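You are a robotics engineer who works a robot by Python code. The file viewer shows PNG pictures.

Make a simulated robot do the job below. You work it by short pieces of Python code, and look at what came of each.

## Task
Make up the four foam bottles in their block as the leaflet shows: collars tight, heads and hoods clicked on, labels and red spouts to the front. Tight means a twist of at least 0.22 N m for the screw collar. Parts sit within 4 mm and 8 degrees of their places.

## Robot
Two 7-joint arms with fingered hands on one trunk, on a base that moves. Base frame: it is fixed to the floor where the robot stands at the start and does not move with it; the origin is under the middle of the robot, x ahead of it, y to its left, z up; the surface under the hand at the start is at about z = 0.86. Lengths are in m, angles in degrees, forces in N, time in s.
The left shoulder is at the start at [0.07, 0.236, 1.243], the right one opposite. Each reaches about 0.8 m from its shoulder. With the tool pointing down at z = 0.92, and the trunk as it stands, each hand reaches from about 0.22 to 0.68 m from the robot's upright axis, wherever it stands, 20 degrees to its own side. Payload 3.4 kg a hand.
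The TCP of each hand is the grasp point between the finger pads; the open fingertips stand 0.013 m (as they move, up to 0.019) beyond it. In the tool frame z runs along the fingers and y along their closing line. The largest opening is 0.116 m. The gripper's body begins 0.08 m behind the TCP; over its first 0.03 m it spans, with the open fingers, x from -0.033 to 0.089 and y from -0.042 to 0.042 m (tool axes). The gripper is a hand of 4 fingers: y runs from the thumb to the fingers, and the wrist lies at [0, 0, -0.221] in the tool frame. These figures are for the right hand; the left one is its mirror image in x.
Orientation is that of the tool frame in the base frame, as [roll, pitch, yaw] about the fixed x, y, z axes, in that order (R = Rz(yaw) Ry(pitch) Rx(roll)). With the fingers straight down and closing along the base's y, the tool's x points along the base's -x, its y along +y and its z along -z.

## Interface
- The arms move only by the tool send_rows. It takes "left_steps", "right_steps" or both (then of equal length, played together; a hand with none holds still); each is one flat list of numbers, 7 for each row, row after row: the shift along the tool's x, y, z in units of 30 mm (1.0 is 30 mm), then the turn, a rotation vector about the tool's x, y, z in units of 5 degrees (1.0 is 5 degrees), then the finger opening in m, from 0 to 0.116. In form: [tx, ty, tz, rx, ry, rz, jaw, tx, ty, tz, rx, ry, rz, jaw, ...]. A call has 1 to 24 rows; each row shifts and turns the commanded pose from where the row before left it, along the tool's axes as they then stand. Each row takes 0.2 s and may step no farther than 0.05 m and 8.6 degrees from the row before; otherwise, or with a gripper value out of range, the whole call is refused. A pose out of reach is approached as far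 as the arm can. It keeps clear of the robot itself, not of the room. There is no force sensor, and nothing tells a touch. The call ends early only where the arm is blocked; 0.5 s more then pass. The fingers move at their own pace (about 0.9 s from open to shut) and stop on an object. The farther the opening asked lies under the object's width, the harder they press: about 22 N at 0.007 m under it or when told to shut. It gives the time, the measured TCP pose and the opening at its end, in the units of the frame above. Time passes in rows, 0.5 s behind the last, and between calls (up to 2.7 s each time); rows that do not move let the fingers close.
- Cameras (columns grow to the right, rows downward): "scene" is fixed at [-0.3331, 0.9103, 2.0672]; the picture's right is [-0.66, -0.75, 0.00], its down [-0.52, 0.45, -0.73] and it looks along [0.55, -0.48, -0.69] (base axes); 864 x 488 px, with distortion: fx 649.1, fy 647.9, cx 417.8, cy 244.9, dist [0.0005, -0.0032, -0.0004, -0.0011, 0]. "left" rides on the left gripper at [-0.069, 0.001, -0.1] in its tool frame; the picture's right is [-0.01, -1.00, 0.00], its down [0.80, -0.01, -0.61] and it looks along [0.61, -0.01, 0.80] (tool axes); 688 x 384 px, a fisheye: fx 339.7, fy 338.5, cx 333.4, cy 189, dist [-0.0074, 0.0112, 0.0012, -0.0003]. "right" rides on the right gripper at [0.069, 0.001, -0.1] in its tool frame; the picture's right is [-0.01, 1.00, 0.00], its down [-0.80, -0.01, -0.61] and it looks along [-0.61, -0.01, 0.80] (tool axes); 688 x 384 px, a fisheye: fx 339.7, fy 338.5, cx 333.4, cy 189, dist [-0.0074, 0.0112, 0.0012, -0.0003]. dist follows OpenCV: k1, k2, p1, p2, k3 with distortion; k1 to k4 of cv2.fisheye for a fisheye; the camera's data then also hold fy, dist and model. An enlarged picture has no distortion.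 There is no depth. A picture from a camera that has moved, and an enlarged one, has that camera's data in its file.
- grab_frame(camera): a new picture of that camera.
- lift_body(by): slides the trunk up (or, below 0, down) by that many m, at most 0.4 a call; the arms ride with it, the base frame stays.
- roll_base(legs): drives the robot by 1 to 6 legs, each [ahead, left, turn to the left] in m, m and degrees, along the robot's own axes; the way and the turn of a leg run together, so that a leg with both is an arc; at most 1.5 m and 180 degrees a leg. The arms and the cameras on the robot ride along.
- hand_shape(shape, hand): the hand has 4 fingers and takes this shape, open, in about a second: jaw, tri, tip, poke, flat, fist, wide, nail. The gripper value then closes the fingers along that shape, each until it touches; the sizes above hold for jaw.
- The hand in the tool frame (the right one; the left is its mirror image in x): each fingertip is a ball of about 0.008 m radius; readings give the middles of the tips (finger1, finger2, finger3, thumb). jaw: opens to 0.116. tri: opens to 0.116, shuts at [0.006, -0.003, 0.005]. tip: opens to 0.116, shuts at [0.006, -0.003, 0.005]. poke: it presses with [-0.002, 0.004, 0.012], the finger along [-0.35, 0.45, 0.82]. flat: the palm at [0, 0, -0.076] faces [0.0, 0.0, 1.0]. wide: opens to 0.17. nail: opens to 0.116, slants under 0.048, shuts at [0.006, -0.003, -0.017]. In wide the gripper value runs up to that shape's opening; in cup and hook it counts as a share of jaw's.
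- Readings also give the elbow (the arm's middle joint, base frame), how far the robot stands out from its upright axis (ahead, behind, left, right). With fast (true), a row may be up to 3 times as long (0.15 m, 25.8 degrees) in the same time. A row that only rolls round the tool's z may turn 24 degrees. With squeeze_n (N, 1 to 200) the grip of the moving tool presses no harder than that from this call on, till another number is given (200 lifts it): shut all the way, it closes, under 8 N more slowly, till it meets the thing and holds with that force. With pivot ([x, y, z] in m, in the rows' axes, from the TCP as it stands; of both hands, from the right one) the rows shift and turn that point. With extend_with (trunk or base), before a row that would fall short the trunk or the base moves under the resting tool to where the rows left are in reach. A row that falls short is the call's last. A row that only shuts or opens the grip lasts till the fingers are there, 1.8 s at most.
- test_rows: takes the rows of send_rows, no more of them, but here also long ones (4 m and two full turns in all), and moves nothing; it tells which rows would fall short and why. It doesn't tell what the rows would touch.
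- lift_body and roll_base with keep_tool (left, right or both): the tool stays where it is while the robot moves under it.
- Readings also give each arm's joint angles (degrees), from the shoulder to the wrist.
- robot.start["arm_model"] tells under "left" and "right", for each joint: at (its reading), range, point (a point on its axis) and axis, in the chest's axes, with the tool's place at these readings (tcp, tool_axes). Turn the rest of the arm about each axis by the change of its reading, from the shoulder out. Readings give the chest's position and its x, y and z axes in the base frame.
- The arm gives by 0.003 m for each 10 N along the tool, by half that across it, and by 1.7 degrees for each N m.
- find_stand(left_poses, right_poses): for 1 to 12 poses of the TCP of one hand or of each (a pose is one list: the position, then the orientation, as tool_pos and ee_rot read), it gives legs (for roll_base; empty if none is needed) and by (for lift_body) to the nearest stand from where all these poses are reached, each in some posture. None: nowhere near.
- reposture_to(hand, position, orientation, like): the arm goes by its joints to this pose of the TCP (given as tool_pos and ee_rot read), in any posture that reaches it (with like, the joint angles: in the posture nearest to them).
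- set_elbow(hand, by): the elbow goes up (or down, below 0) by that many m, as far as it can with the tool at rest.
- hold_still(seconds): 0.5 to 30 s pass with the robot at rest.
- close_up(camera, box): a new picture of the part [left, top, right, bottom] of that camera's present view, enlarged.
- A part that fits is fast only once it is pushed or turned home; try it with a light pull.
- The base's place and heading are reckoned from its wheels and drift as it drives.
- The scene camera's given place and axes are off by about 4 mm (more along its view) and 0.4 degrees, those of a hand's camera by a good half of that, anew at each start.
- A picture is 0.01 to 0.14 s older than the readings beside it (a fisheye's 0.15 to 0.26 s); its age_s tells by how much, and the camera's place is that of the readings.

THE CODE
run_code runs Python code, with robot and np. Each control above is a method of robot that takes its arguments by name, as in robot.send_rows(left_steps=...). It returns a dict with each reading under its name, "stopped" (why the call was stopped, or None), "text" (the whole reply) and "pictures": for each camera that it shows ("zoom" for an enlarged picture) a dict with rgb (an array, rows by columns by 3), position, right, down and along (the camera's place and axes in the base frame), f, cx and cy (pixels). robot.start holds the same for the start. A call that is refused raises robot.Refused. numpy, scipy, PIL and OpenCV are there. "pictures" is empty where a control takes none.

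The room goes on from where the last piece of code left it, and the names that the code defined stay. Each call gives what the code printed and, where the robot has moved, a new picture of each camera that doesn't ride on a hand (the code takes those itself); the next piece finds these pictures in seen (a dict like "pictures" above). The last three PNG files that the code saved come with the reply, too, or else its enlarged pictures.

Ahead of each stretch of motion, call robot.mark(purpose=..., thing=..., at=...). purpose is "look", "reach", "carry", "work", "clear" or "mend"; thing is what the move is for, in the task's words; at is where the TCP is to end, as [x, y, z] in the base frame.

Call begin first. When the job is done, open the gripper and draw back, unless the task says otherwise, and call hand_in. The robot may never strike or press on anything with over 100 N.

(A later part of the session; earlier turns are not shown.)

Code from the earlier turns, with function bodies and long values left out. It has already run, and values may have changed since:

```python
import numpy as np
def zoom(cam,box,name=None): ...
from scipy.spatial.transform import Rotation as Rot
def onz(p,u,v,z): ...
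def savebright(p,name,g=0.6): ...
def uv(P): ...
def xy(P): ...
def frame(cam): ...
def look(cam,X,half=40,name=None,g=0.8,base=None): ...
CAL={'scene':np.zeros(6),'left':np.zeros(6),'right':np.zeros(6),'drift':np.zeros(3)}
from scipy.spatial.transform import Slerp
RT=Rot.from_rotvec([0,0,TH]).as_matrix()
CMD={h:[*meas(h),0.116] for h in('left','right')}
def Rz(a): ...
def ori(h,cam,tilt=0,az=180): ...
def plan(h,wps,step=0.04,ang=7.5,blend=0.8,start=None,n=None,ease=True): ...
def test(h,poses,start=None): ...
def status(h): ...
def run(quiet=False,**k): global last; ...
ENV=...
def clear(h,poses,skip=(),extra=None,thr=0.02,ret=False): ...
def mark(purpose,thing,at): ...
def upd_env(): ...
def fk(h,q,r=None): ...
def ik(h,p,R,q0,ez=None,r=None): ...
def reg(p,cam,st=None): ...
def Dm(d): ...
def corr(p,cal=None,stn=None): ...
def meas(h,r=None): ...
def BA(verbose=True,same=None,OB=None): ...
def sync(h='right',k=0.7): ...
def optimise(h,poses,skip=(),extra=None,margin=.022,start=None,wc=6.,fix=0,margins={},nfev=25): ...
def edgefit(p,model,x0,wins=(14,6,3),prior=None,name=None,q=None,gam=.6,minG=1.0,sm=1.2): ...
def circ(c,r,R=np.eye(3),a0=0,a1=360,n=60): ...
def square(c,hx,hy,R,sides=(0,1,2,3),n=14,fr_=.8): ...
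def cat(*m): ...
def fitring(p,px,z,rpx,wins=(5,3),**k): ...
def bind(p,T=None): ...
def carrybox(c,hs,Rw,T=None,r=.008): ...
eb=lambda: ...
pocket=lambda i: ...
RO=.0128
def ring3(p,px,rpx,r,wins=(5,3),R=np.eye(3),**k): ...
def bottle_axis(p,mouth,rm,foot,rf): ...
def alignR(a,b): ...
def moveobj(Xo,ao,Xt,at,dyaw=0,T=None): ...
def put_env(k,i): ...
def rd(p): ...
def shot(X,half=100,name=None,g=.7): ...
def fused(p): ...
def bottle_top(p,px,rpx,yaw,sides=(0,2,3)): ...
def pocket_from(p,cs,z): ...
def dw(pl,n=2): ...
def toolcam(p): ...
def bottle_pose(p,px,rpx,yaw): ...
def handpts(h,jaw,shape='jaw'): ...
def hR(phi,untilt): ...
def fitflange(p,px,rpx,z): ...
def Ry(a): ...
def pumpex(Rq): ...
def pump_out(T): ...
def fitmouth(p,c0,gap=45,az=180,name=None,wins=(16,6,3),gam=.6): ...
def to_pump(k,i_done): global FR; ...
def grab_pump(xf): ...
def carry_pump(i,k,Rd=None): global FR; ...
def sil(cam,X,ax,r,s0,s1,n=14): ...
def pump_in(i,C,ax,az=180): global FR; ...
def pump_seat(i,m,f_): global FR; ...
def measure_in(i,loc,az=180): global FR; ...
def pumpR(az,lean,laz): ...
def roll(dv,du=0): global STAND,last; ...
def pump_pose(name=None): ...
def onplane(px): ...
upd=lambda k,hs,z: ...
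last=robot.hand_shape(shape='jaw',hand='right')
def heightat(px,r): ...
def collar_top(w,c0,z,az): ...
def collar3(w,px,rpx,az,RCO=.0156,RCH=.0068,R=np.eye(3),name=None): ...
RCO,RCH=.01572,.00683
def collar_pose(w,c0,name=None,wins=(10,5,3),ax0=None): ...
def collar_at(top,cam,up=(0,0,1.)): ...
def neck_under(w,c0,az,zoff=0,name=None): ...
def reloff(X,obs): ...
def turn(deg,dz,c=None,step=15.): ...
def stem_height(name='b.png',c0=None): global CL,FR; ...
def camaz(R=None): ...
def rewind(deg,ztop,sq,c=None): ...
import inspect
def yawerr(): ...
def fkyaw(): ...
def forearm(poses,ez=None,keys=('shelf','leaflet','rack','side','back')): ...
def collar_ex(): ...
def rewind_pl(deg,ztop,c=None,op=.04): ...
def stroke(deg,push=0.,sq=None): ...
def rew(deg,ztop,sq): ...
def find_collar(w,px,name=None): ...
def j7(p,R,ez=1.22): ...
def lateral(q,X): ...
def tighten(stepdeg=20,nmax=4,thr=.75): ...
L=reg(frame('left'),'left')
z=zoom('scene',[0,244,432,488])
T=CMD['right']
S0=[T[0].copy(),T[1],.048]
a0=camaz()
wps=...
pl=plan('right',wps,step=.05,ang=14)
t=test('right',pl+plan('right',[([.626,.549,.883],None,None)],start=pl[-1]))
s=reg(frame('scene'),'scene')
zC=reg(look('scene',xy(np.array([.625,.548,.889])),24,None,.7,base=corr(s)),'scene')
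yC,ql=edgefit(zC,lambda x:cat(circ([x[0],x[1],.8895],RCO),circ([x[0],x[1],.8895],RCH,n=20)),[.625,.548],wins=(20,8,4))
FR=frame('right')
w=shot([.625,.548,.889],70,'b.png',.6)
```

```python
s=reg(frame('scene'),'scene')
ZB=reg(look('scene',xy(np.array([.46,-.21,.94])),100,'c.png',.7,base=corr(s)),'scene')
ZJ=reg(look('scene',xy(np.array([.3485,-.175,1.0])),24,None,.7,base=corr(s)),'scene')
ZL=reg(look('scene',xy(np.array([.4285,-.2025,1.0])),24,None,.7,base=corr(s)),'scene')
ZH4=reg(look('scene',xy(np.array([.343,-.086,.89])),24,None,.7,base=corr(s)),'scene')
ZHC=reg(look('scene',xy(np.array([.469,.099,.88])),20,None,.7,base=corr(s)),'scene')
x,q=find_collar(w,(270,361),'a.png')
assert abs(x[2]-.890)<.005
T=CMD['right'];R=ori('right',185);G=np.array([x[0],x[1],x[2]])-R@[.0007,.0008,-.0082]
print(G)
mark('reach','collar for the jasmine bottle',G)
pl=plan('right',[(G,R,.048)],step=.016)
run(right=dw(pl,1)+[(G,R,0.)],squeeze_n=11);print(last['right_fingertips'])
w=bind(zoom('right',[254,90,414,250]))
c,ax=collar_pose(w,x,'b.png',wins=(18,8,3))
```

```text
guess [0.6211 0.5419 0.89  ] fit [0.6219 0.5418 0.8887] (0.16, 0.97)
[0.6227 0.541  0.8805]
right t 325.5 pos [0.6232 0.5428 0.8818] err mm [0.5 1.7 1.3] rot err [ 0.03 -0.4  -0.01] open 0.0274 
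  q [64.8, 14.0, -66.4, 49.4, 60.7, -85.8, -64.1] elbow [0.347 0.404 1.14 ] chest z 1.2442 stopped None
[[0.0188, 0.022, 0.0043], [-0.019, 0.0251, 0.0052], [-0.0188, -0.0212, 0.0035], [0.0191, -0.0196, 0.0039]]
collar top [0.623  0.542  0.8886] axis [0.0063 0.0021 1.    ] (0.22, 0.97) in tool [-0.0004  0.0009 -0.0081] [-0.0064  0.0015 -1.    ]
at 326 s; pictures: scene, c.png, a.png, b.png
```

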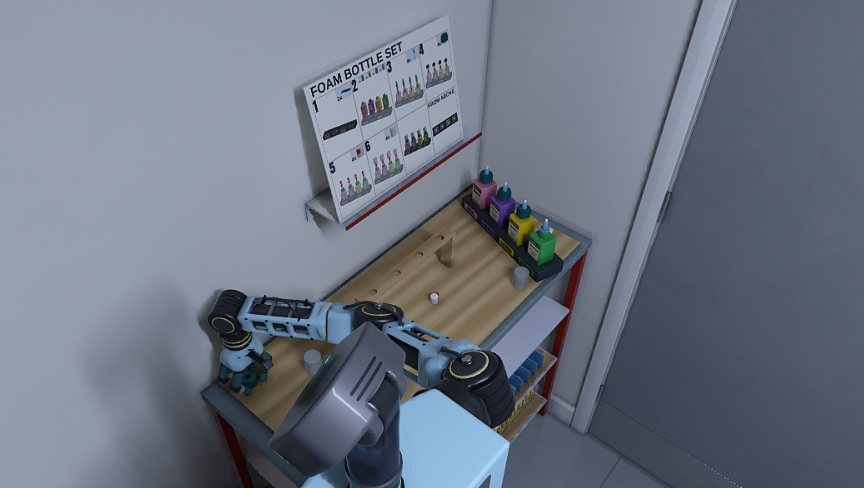

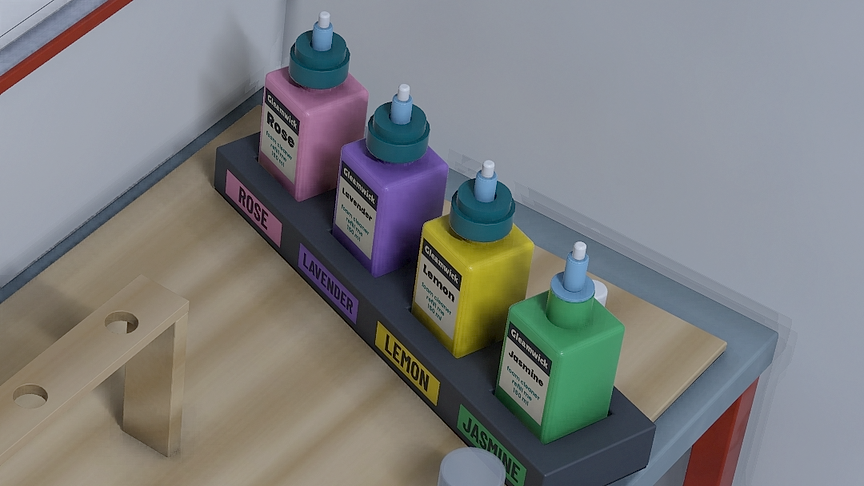

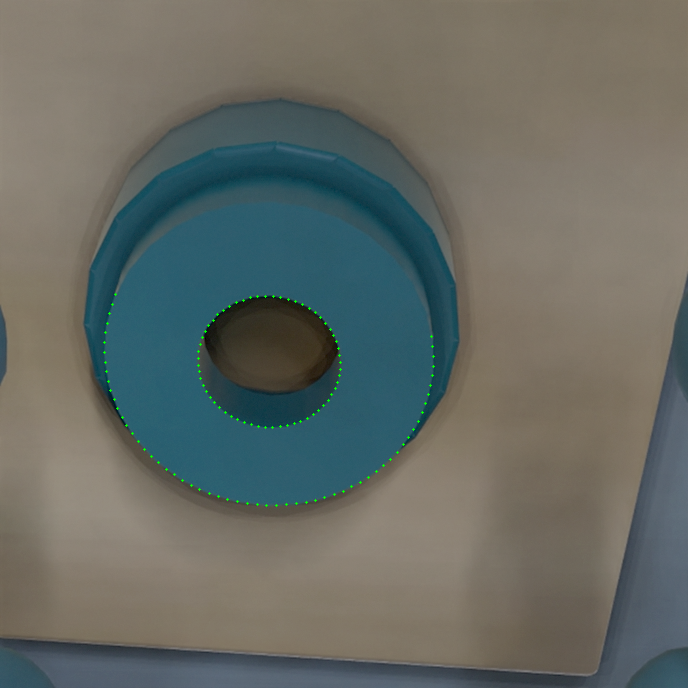

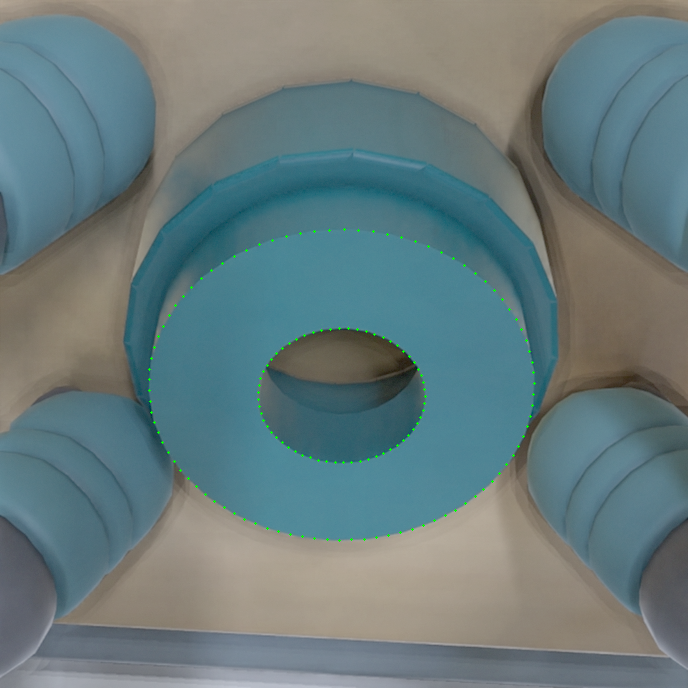

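```python
r=robot.grab_frame(camera='right');print({k:r[k] for k in r if k.startswith('right_') or k=='t'})
w=bind(zoom('right',[254,90,414,250]))
c,ax=collar_pose(w,x,'b.png',wins=(18,8,3))
```

```text
{}
collar top [0.623  0.5419 0.8886] axis [0.0069 0.0027 1.    ] (0.21, 0.98) in tool [-0.0004  0.0008 -0.008 ] [-0.0071  0.0021 -1.    ]
at 326 s; pictures: b.png
```

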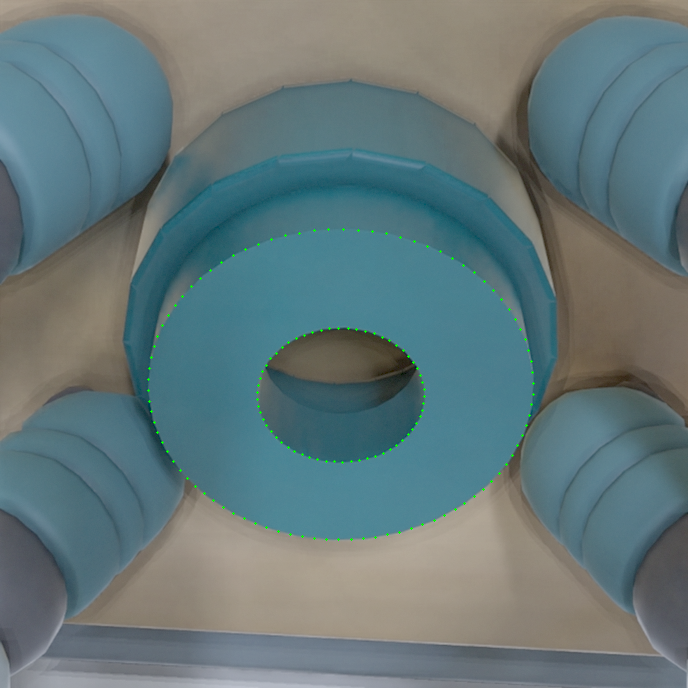

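```python
T=CMD['right'];p=T[0]+[.0008,0,.0025]
run(right=[(p,T[1],0.)]*5,squeeze_n=11);print(last['right_fingertips'])
w=bind(zoom('right',[254,90,414,250]))
c,ax=collar_pose(w,x,'b.png',wins=(18,8,3))
```

```text
right t 327.2 pos [0.6249 0.5416 0.8846] err mm [1.5 0.6 1.6] rot err [-0.28 -0.23 -0.01] open 0.0125 
  q [65.2, 13.4, -66.5, 48.6, 60.6, -86.1, -64.2] elbow [0.35  0.408 1.139] chest z 1.2444 stopped None
[[0.0194, 0.015, 0.0038], [-0.0188, 0.0172, 0.003], [-0.0185, -0.0141, 0.0044], [0.0195, -0.007, 0.0027]]
collar top [0.6192 0.543  0.8929] axis [0.1601 0.117  0.9801] (1.31, 0.25) in tool [ 0.0041  0.0023 -0.0098] [-0.1697  0.1026 -0.9801]
at 327 s; pictures: scene, b.png
```

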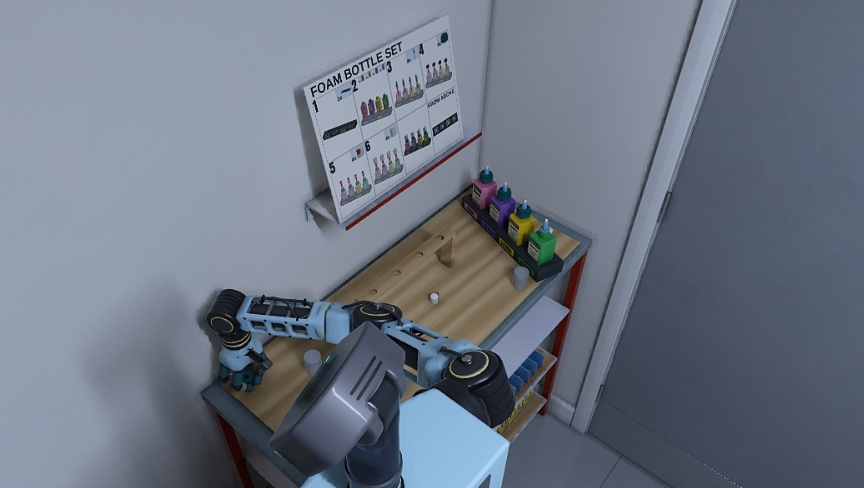

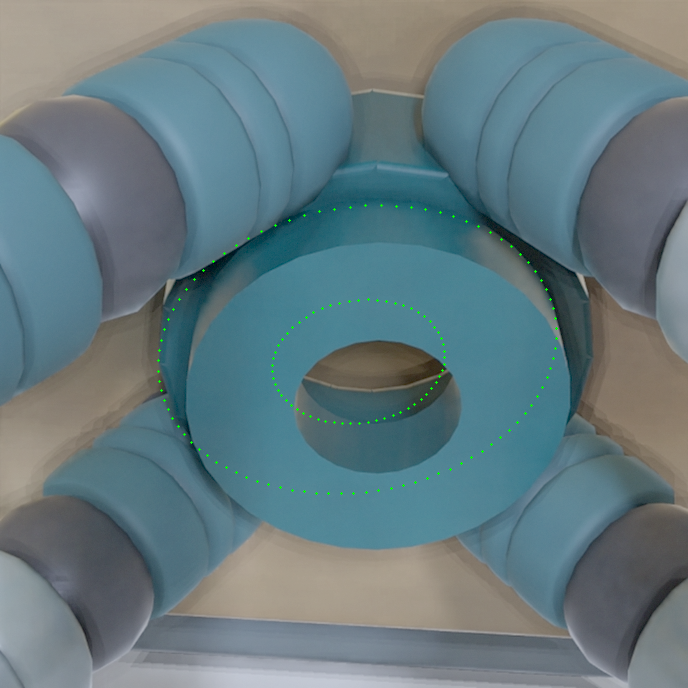

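```python
T=CMD['right'];c0=uv(onz(corr(w),378,405,.8888))
c,ax=collar_pose(w,c0,'a.png',wins=(12,6,3))
CL=T[1].T@(c-T[0]);AL=T[1].T@np.array([0,0,1.]);ENV.pop('collC',None)
wps=[(T[0]+[-.008,0,.035],None,0.,.025),([.50,.47,1.0],ori('right',205),0.),([.40,.36,1.05],ori('right',230),0.)]
pl=plan('right',wps,step=.048,ang=8)
clear('right',pl,extra=collar_ex(),thr=.03);t=test('right',pl);assert 'every row' in t,t
mark('carry','collar for the jasmine bottle',[.3485,-.175,1.05])
run(right=pl)
roll(-.44)
w=bind(zoom('right',[254,90,414,250]));T=CMD['right']
c,ax=collar_pose(w,T[0]+T[1]@CL,'b.png',wins=(18,8,3))
FR=frame('right');savebright(FR,'c.png',.6)
```

```text
collar top [0.6245 0.545  0.8915] axis [0.012  0.0075 0.9999] (0.18, 0.98) in tool [-0.0013  0.0039 -0.0084] [-0.0127  0.0065 -0.9999]
clear: {'back': (0.0271, 0, [-0.032, 0.0, -0.14]), 'table': (0.0119, 0, [-0.019, -0.008, 0.005])}
right t 329.8 pos [0.4015 0.3613 1.0485] err mm [ 1.5  1.3 -1.5] rot err [-0.   -0.   -0.11] open 0.0131 
  q [56.6, 81.6, -49.5, 125.7, 90.5, -98.6, -97.8] elbow [0.157 0.178 1.224] chest z 1.243 stopped None
base [0.0318 0.2616 0.    ] 7.3 None
right t 332.7 pos [ 0.4035 -0.0633  1.0508] err mm [ 0. -0.  0.] rot err [ 0. -0. -0.] open 0.013 
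  q [56.7, 81.4, -49.5, 125.7, 90.5, -98.8, -97.7] elbow [ 0.16  -0.244  1.226] chest z 1.2441 stopped None
collar top [ 0.4016 -0.06    1.0594] axis [-0.0026  0.0168  0.9999] (0.25, 0.98) in tool [-0.0013  0.0036 -0.0086] [-0.0094  0.0129 -0.9999]
at 333 s; pictures: scene, a.png, b.png, c.png
```

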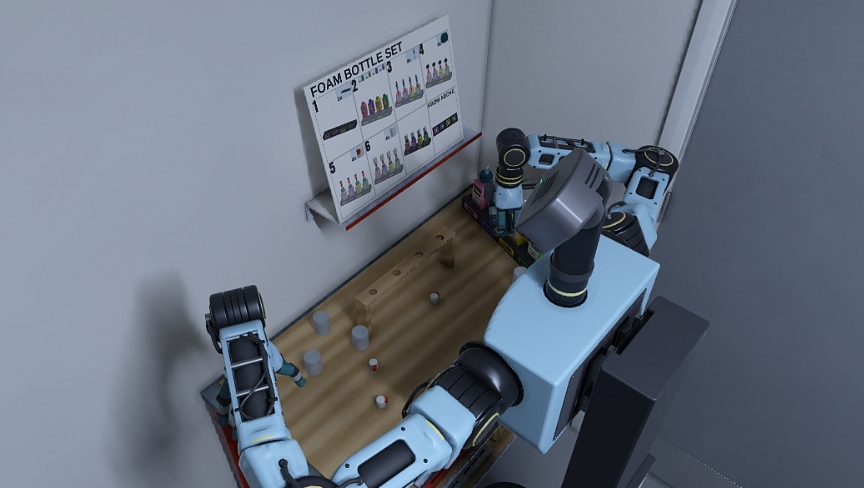

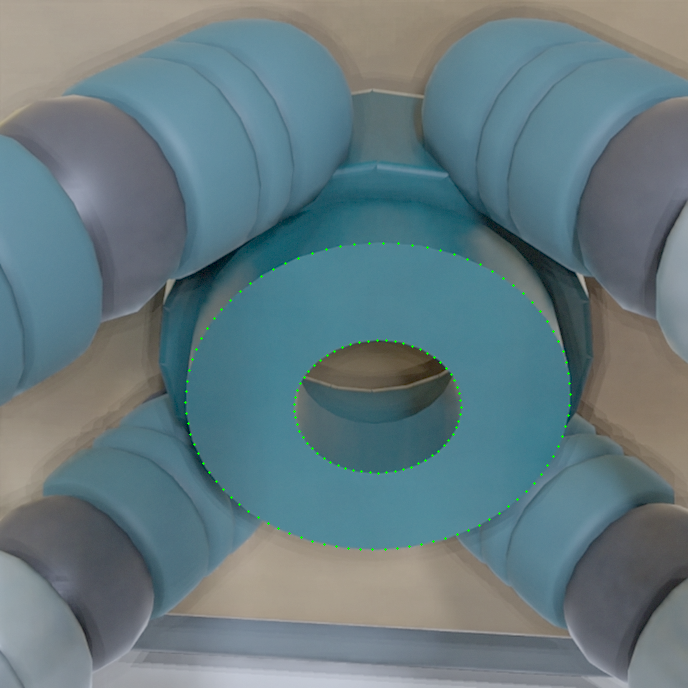

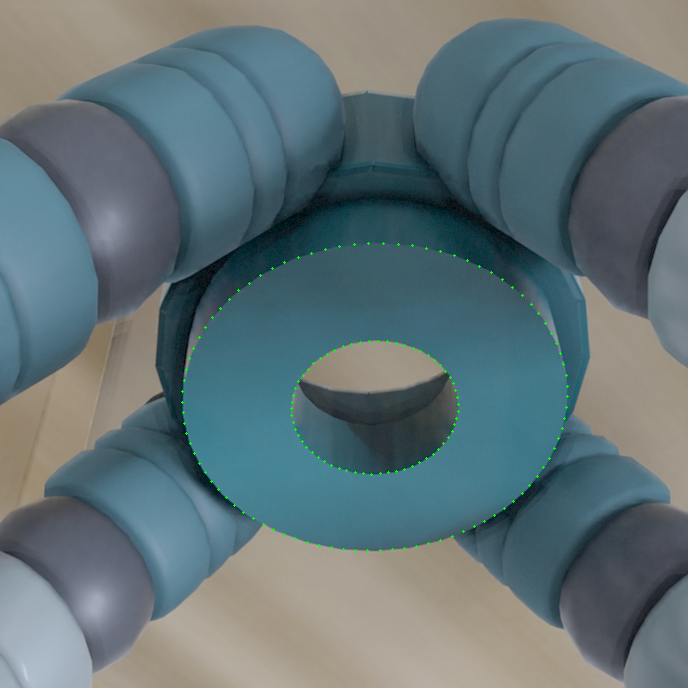

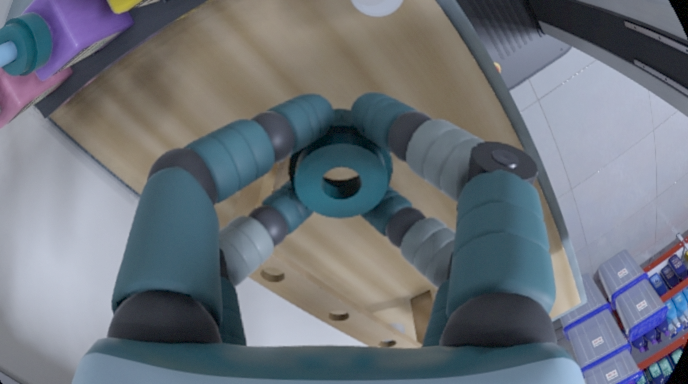

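```python
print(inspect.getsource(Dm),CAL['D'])
T=CMD['right'];CL=T[1].T@(c-T[0]);AL=T[1].T@(ax*.6+np.array([0,0,.4]));AL/=np.linalg.norm(AL)
# jasmine pump and neck from the scene close-up taken from the left stand
for Zp,c0 in ((ZJ,[.3485,-.175]),):
    f0,q2=edgefit(Zp,lambda x:circ([x[0],x[1],.9957],.0124,a0=-20,a1=250),c0,wins=(20,8,3),name='c.png');print('scene flange',f0,q2)
for az in (270,280,290): print(az,j7(*collar_at([.3485,-.175,1.01],az)))
E=collar_at([.3485,-.175,1.060],275)
pl=plan('right',[(E[0]+[.01,.025,.003],ori('right',266),0.),(E[0],E[1],0.,.03)],step=.04,ang=8)
clear('right',pl,extra=collar_ex(),thr=.03);forearm(pl);t=test('right',pl);print(t);assert 'every row' in t
run(right=dw(pl))
FR=frame('right');savebright(FR,'a.png',.6)
w=bind(zoom('right',[254,50,414,210]));T=CMD['right']
c,ax=collar_pose(w,T[0]+T[1]@CL,'b.png',wins=(18,8,3))
```

```text
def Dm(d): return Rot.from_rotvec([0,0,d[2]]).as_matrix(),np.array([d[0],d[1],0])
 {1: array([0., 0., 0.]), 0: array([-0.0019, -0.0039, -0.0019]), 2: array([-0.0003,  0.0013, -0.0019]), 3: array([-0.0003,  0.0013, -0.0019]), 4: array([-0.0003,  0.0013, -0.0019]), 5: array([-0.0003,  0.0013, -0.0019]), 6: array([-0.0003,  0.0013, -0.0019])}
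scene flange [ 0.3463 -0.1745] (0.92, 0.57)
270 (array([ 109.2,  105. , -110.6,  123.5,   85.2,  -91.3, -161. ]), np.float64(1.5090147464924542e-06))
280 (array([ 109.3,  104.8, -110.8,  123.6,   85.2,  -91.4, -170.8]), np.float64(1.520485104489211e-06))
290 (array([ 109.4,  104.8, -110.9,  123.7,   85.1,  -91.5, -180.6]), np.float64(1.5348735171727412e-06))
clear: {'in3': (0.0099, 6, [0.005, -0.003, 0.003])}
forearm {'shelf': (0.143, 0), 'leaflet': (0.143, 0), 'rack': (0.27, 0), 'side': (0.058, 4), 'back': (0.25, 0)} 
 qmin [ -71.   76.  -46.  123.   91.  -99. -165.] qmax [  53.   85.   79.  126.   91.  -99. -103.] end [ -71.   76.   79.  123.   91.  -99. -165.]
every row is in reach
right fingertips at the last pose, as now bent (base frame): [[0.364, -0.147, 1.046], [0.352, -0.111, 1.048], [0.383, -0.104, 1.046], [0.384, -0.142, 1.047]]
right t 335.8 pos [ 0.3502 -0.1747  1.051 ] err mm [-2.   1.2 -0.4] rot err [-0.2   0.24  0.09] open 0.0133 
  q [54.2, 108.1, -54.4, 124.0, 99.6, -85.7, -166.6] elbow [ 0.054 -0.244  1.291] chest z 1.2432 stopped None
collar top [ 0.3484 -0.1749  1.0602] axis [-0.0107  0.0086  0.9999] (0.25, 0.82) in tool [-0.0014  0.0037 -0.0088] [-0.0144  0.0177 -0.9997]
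at 336 s; pictures: scene, c.png, a.png, b.png
```

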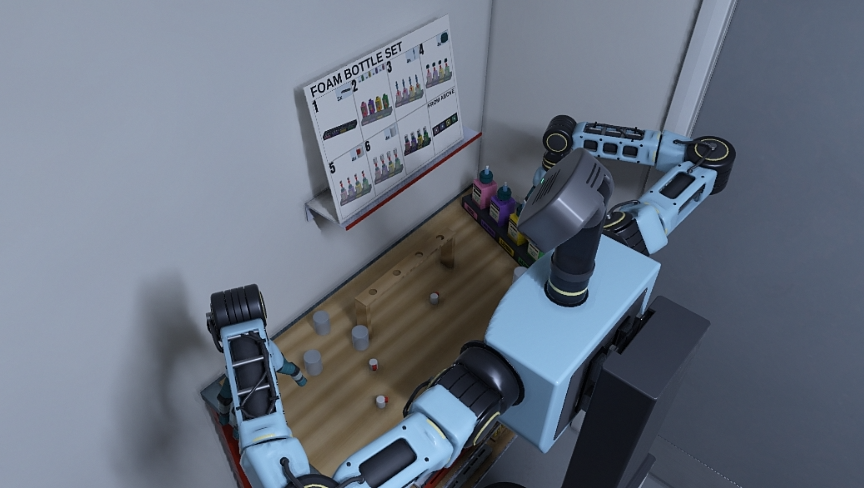

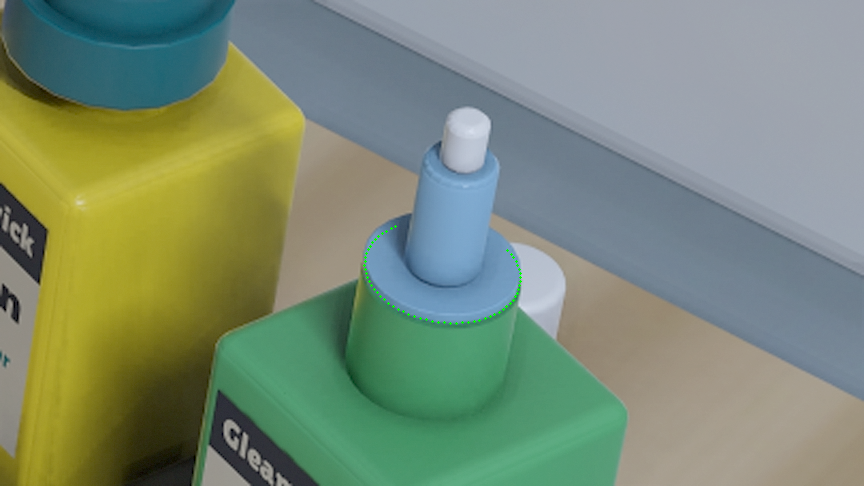

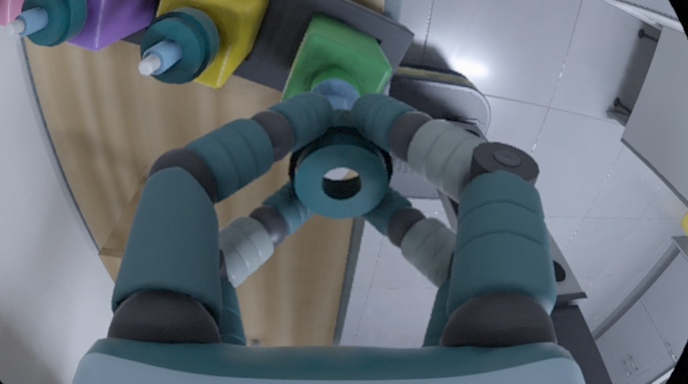

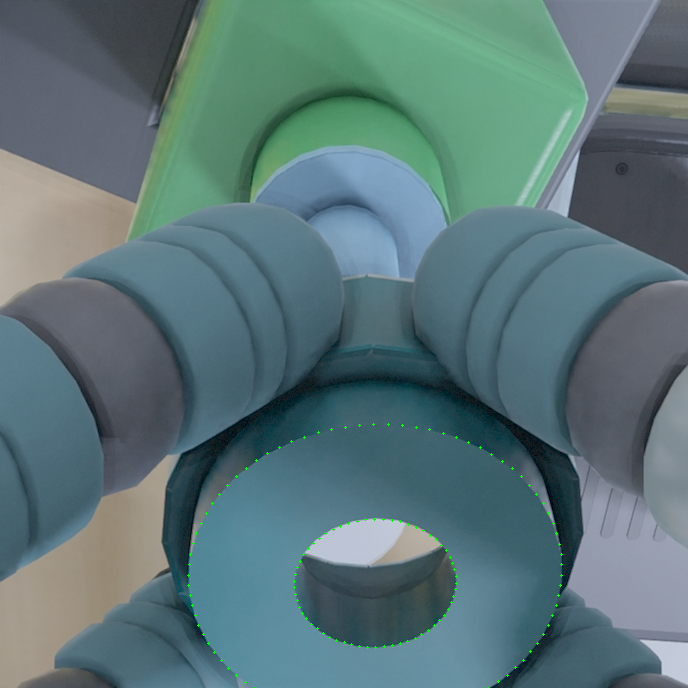

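```python
qh=corr(w)
f_,q1=edgefit(w,lambda x:circ([x[0],x[1],.9957],.0124,a0=275-75,a1=275+75),uv(onz(qh,351,235,.9957))[:2],wins=(16,6,3),name='b.png');print('hand flange',f_,q1,'collar',c)
n_,q1=edgefit(w,lambda x:circ([x[0],x[1],.9712],RO,a0=275-70,a1=275+70),f_,wins=(16,6,3));print('hand foot',n_,q1)
f3,q1=edgefit(w,lambda x:circ(x,.0124,a0=275-80,a1=275+80),[*f_,.9957],wins=(4,3));print('hand flange 3d',f3,q1)
wl=bind(shot([.4285,-.2025,1.01],50));ql_=corr(wl)
xl,q1=edgefit(wl,lambda x:cat(circ(x,RCO)),[.4285,-.2025,1.0045],wins=(40,20,8,3),name='a.png');print('lemon collar',xl,q1)
```

```text
hand flange [ 0.3507 -0.1773] (0.23, 0.88) collar [ 0.3484 -0.1749  1.0602]
hand foot [ 0.3507 -0.1749] (1.31, 0.52)
hand flange 3d [ 0.3507 -0.1776  0.9967] (0.24, 0.87)
lemon collar [ 0.4241 -0.2064  1.0127] (2.01, 0.32)
at 336 s; pictures: b.png, a.png
```

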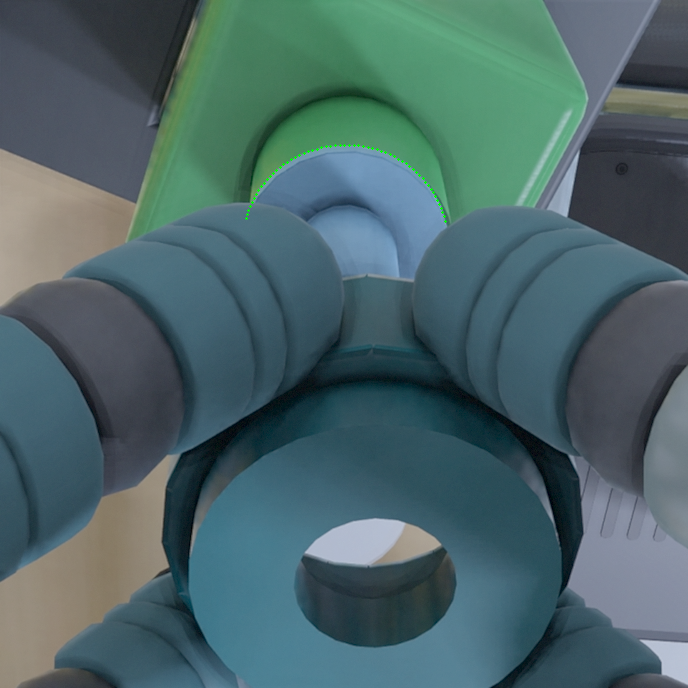

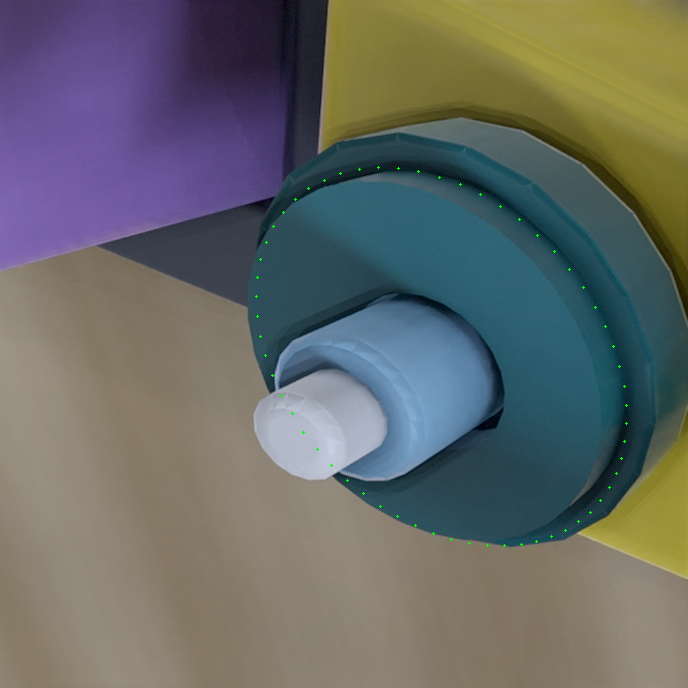

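```python
T=CMD['right'];CL=T[1].T@(c-T[0]);AL=AL*.5+.5*(T[1].T@ax);AL/=np.linalg.norm(AL);cx=np.array([.3507,-.1772])
E1=collar_at([*cx,1.047],273);E2=collar_at([*cx,1.0275],272)
pl=plan('right',[(E1[0],E1[1],0.,.013),(E2[0],E2[1],0.,.01)],blend=.3)
run(right=dw(pl,2));print(last['right_fingertips'])
w=bind(zoom('right',[254,90,414,250]));T=CMD['right']
c,ax=collar_pose(w,T[0]+T[1]@CL,'b.png',wins=(12,6,3))
```

```text
right t 337.3 pos [ 0.3531 -0.1775  1.017 ] err mm [-1.2  0.8 -1.7] rot err [ 0.05 -0.03  0.09] open 0.0134 
  q [51.5, 107.1, -58.4, 123.1, 96.6, -80.1, -164.1] elbow [ 0.062 -0.247  1.291] chest z 1.2432 stopped None
[[0.0194, 0.0146, 0.0028], [-0.0189, 0.0166, 0.0034], [-0.0186, -0.0127, 0.0043], [0.0187, -0.0071, 0.0034]]
collar top [ 0.3507 -0.1772  1.0275] axis [-0.0039  0.0069  1.    ] (0.2, 0.93) in tool [-0.0014  0.0037 -0.0088] [-0.0167  0.0163 -0.9997]
at 337 s; pictures: scene, b.png
```

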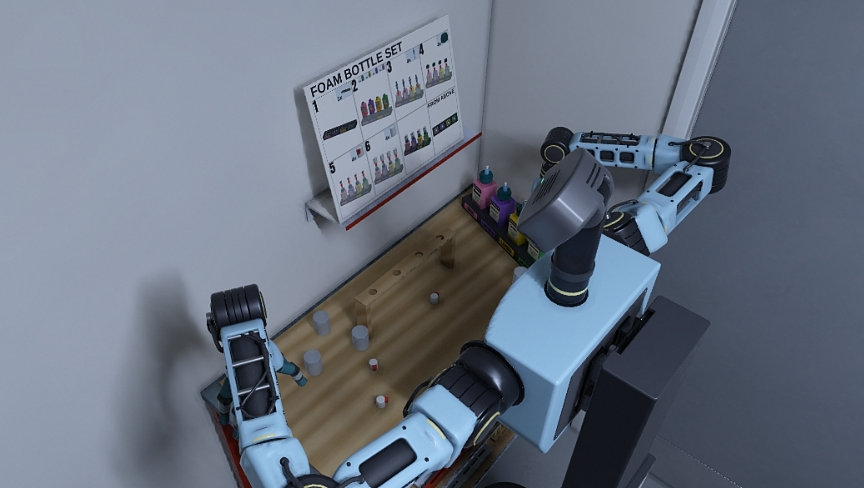

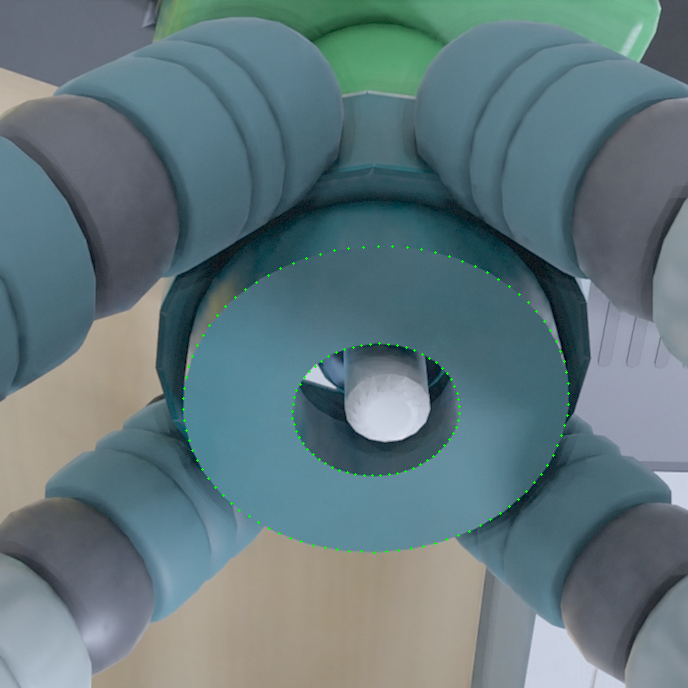

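```python
T=CMD['right'];sh=T[1]@np.array([0,.0011,0]);cx=c[:2]+sh[:2]
p1=T[0]+sh+[0,0,-.001];p2=p1+[0,0,-.0045];p3=p2+[0,0,-.004]
run(right=dw([(p1,T[1],0.),(p2,T[1],0.),(p3,T[1],0.)],1))
w=bind(zoom('right',[254,90,414,250]));T=CMD['right']
c,ax=collar_pose(w,T[0]+T[1]@CL,'a.png',wins=(12,6,3))
e=meas('right')[0][2]-CMD['right'][0][2]
if e<.0008:
    T=CMD['right'];run(right=dw([(T[0]+[0,0,-.0035],T[1],0.)],1))
    w=bind(zoom('right',[254,90,414,250]));T=CMD['right']
    c,ax=collar_pose(w,T[0]+T[1]@CL,'b.png',wins=(12,6,3));x,h=stem_height(None)
```

```text
right t 338.3 pos [ 0.3532 -0.1775  1.0074] err mm [-0.   0.9 -1.8] rot err [ 0.05 -0.03  0.09] open 0.0132 
  q [50.7, 107.1, -59.5, 123.1, 95.7, -78.4, -164.2] elbow [ 0.066 -0.247  1.288] chest z 1.2432 stopped None
collar top [ 0.3497 -0.1773  1.0181] axis [0.0039 0.0011 1.    ] (0.26, 0.85) in tool [-0.0013  0.0036 -0.0089] [-0.0106  0.0088 -0.9999]
right t 339.2 pos [ 0.3531 -0.1764  1.0045] err mm [-0.1  2.  -1.2] rot err [ 0.05 -0.03  0.09] open 0.0132 
  q [50.4, 106.8, -59.8, 123.0, 95.3, -77.9, -164.1] elbow [ 0.063 -0.245  1.291] chest z 1.2432 stopped None
collar top [ 0.3496 -0.1774  1.0147] axis [ 0.0046 -0.0028  1.    ] (0.36, 0.77) in tool [-0.0012  0.0037 -0.0089] [-0.0067  0.0082 -0.9999]
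collar in tool [-0.0012  0.0037 -0.009 ] (0.34, 0.91) stem over collar 13.99 mm (0.23, 0.97)
at 339 s; pictures: scene, a.png, b.png
```

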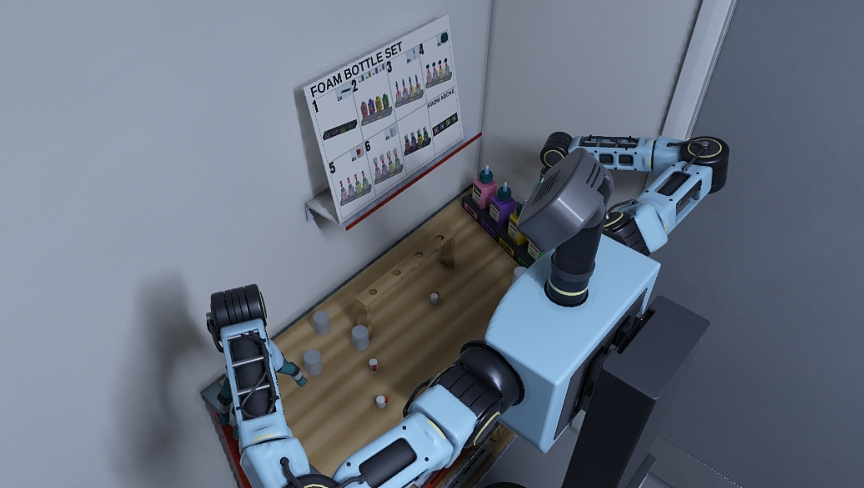

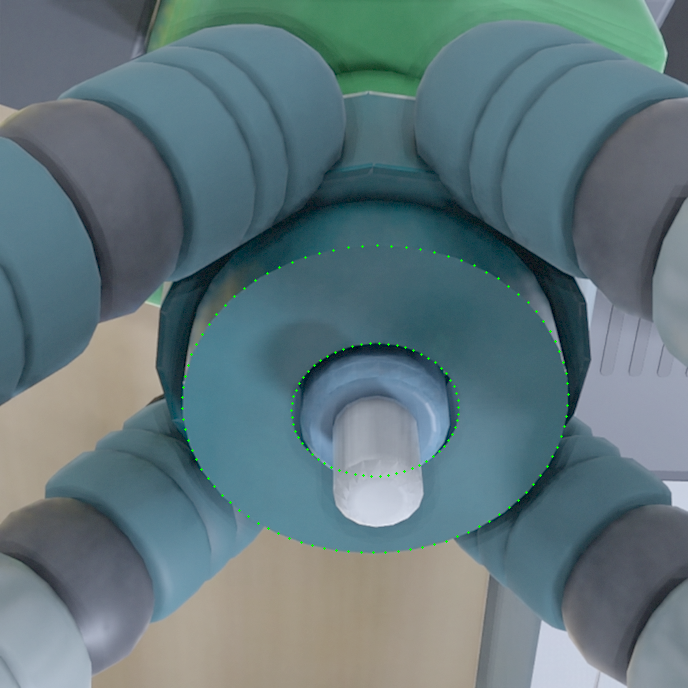

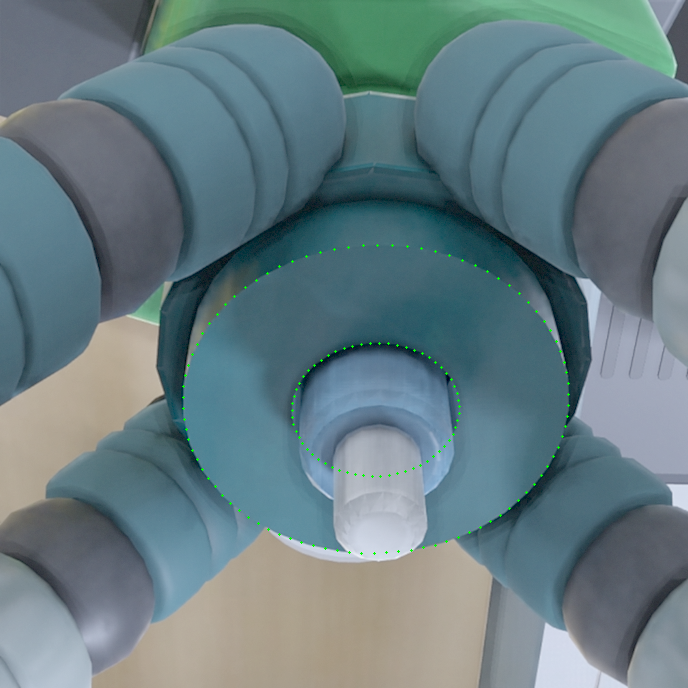

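```python
T=CMD['right'];cx=c[:2].copy();CL=T[1].T@(c-T[0])
run(right=dw([(T[0]+[0,0,-.003],T[1],0.)],1),quiet=True)
mark('work','collar on the jasmine bottle',CMD['right'][0])
stroke(326,.0013,sq=7)
x,h=stem_height('a.png');print(x)
if .0183<h<.0202:
    e=meas('right')[0][2]-CMD['right'][0][2]
    CL=np.array([.0007,.0005,-.009])
    rew(326,x[2]+.0015,6)
    stroke(326,.0003)
    x,h=stem_height('b.png');print(x)
```

```text
right t 345.1 pos [ 0.3532 -0.1762  1.    ] err mm [-0.  -0.   1.3] rot err [ 0.19 -0.02 -0.11] open 0.015 
  q [44.8, 107.3, -55.9, 123.5, 95.4, -75.8, 162.9] elbow [ 0.07  -0.248  1.295] chest z 1.2436 stopped None
[[0.0192, 0.015, 0.0031], [-0.0192, 0.0187, 0.0032], [-0.0189, -0.0138, 0.0038], [0.0183, -0.0075, 0.0024]] fk yaw 0.02
collar in tool [-0.0013  0.0041 -0.0092] (0.3, 0.85) stem over collar 18.94 mm (0.16, 1.0)
[ 0.3492 -0.1775  1.0079]
right t 350.8 pos [ 0.35   -0.178   0.9995] err mm [-0.3 -0.7 -1.1] rot err [ 0.    0.   -0.41] open 0.0129 
  q [51.2, 107.9, -61.6, 124.4, 94.2, -76.3, -163.1] elbow [ 0.06  -0.243  1.29 ] chest z 1.2438 stopped None
[[0.0183, 0.0142, 0.005], [-0.0193, 0.02, 0.0039], [-0.0196, -0.0171, 0.0047], [0.0191, -0.0108, 0.0046]]
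right t 356.2 pos [ 0.3486 -0.1766  0.9973] err mm [-1.6  0.4 -0.3] rot err [ 0.04 -0.22 -0.1 ] open 0.012 
  q [46.5, 108.6, -58.8, 124.7, 94.5, -73.8, 162.8] elbow [ 0.059 -0.244  1.3  ] chest z 1.2457 stopped None
[[0.019, 0.0126, 0.0042], [-0.0189, 0.0189, 0.004], [-0.0188, -0.016, 0.0044], [0.0191, -0.0108, 0.0046]] fk yaw -0.04
collar in tool [-0.0013  0.0015 -0.0086] (0.56, 0.88) stem over collar 21.72 mm (0.32, 0.9)
[ 0.3482 -0.1768  1.0062]
at 356 s; pictures: scene, a.png, b.png
```

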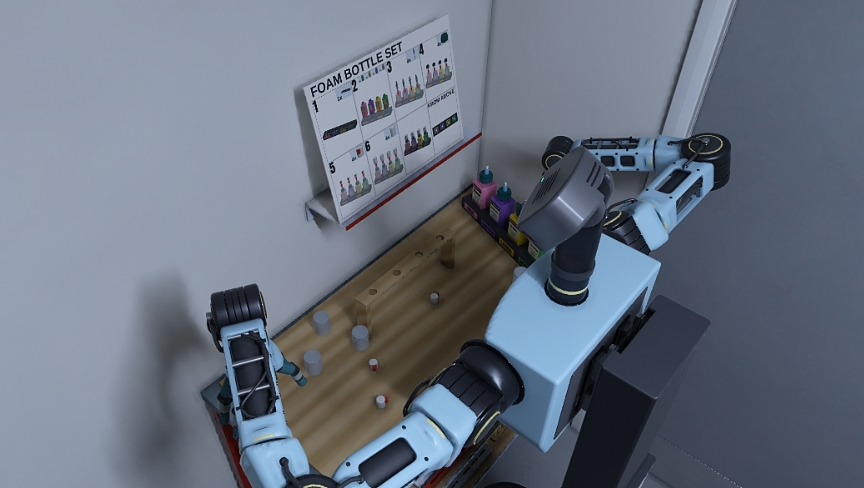

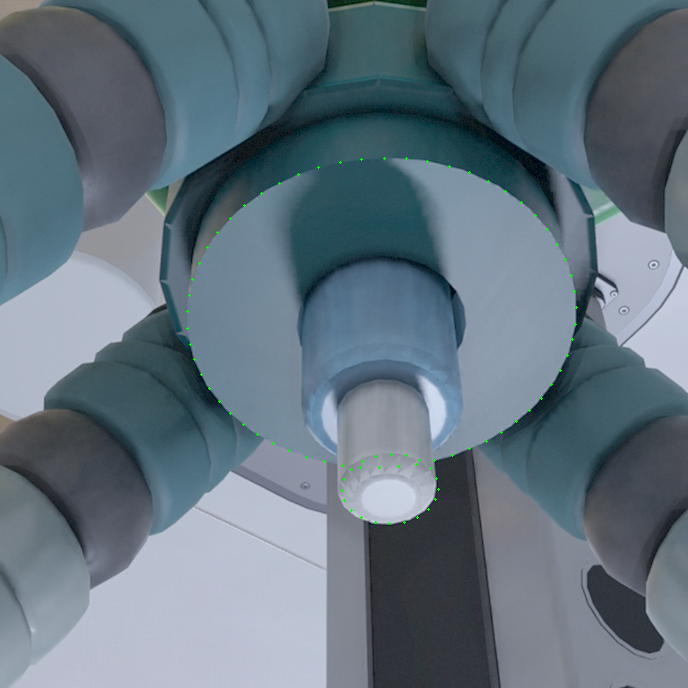

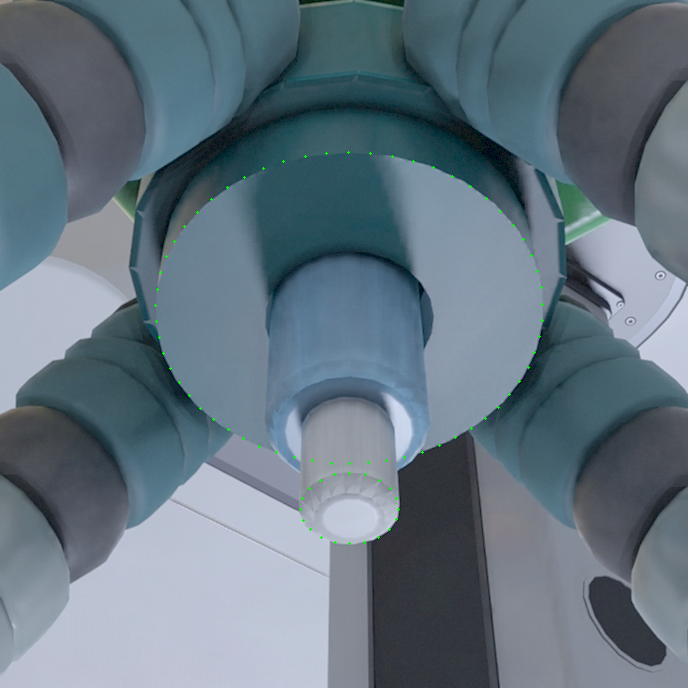

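```python
cx=np.array([.3488,-.1764])+ (ori('right',200)@np.array([-.0007,0,0]))[:2]*0
def rewind_pl(deg,ztop,c=None,op=.04):
    c=cx if c is None else c;T=list(CMD['right']);a0=camaz();n=int(np.ceil(deg/22))+1;w=np.ones(n);w[0]=w[-1]=.5;pl=[(T[0],T[1],op)]
    R0=ori('right',a0);p0=T[0]
    for t in np.cumsum(w)/w.sum():
        R=ori('right',a0+deg*t);k=min(1,t*3);Rk=Rz(deg*t)@Slerp([0,1],Rot.from_matrix([T[1],R0]))(k).as_matrix()
        pl.append((p0*(1-k)+k*(np.array([*c,ztop])-R@[.0006,.0007,-.0088]),Rk,op))
    return pl+[pl[-1],(pl[-1][0],pl[-1][1],0.)]
rew(250,1.0062,13);y0=yawerr()
x,h=stem_height('a.png');print(x)
stroke(85,0.)
x,h=stem_height('b.png')
```

```text
right t 361.7 pos [ 0.3485 -0.1761  0.9974] err mm [-1.1  0.8 -0. ] rot err [ 0.22 -0.04 -0.2 ] open 0.0154 
  q [48.6, 108.2, -60.1, 124.6, 94.4, -74.9, -87.2] elbow [ 0.06  -0.247  1.296] chest z 1.2438 stopped None
[[0.0186, 0.0135, 0.0039], [-0.0186, 0.0141, 0.0034], [-0.019, -0.0141, 0.0036], [0.0189, -0.0131, 0.0036]]
collar in tool [ 0.0006  0.0006 -0.0082] (0.44, 0.9) stem over collar 22.53 mm (0.6, 0.83)
[ 0.3488 -0.1765  1.0056]
right t 364.1 pos [ 0.3494 -0.1766  0.9964] err mm [ 1.   0.6 -0.3] rot err [0.11 0.26 0.2 ] open 0.0153 
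  q [48.4, 108.2, -60.2, 124.6, 94.4, -74.9, -2.7] elbow [ 0.063 -0.246  1.296] chest z 1.2433 stopped None
[[0.0186, 0.0135, 0.0039], [-0.0186, 0.0141, 0.0034], [-0.019, -0.0141, 0.0036], [0.0197, -0.0135, 0.0041]] fk yaw 0.39
collar in tool [ 0.0006  0.0004 -0.0085] (0.55, 0.9) stem over collar 23.26 mm (0.69, 0.87)
at 364 s; pictures: scene, a.png, b.png
```

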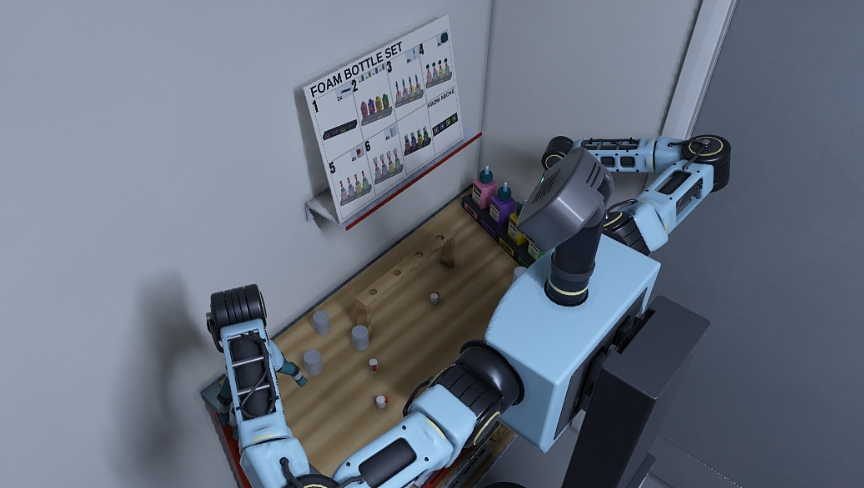

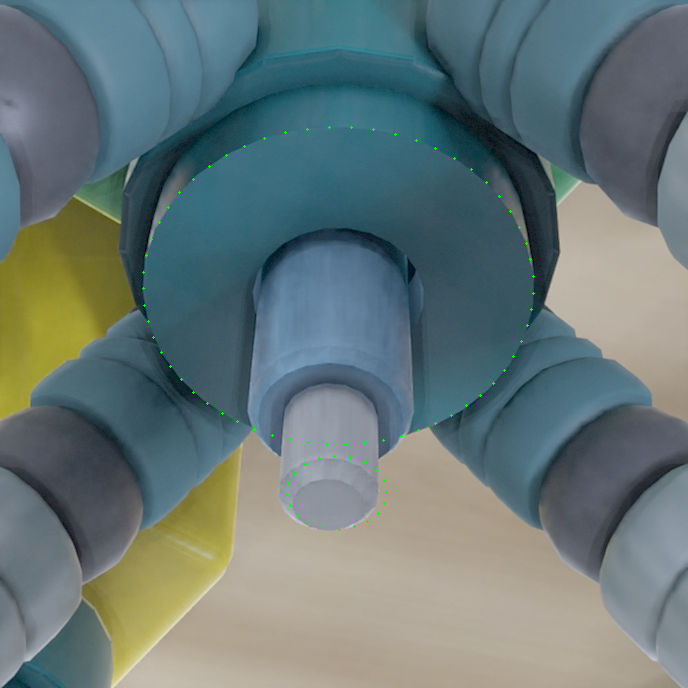

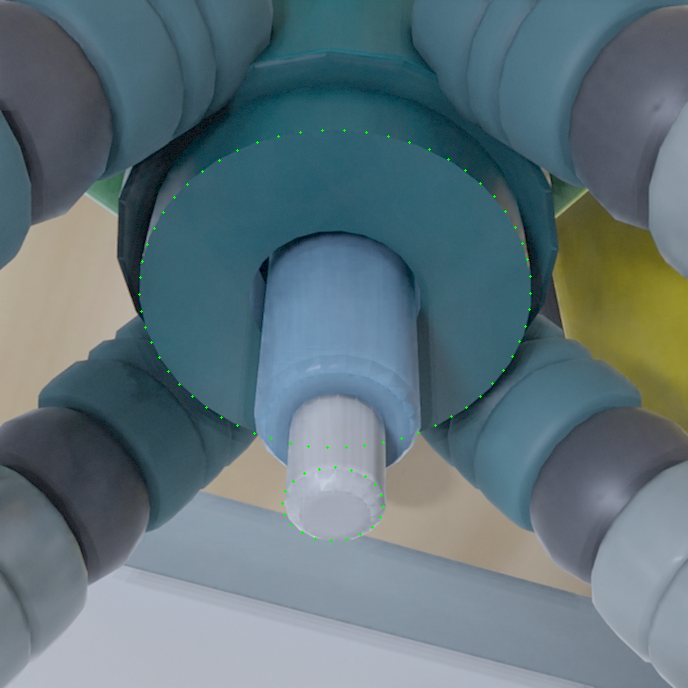

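```python
tighten(16,4,.72)
x,h=stem_height('b.png');status('right');print(x,camaz())
FR=frame('right');savebright(FR,'a.png',.6)
```

```text
lag 0.69 0.84 [[0.0186, 0.0135, 0.0039], [-0.018, 0.0149, 0.004], [-0.0191, -0.0133, 0.0032], [0.0192, -0.0136, 0.0041]] J7 13.0
collar in tool [ 0.0006  0.0009 -0.0086] (0.35, 0.94) stem over collar 23.14 mm (0.7, 0.73)
right t 365.5 pos [ 0.349  -0.176   0.9964] err mm [ 0.8  1.  -0.2] rot err [-0.02  0.2   0.69] open 0.0158 
  q [47.8, 108.5, -59.8, 124.9, 94.4, -74.4, 13.0] elbow [ 0.061 -0.245  1.3  ] chest z 1.2433 stopped None
[ 0.349  -0.1764  1.0052] 94.99647568591652
at 366 s; pictures: scene, b.png, a.png
```

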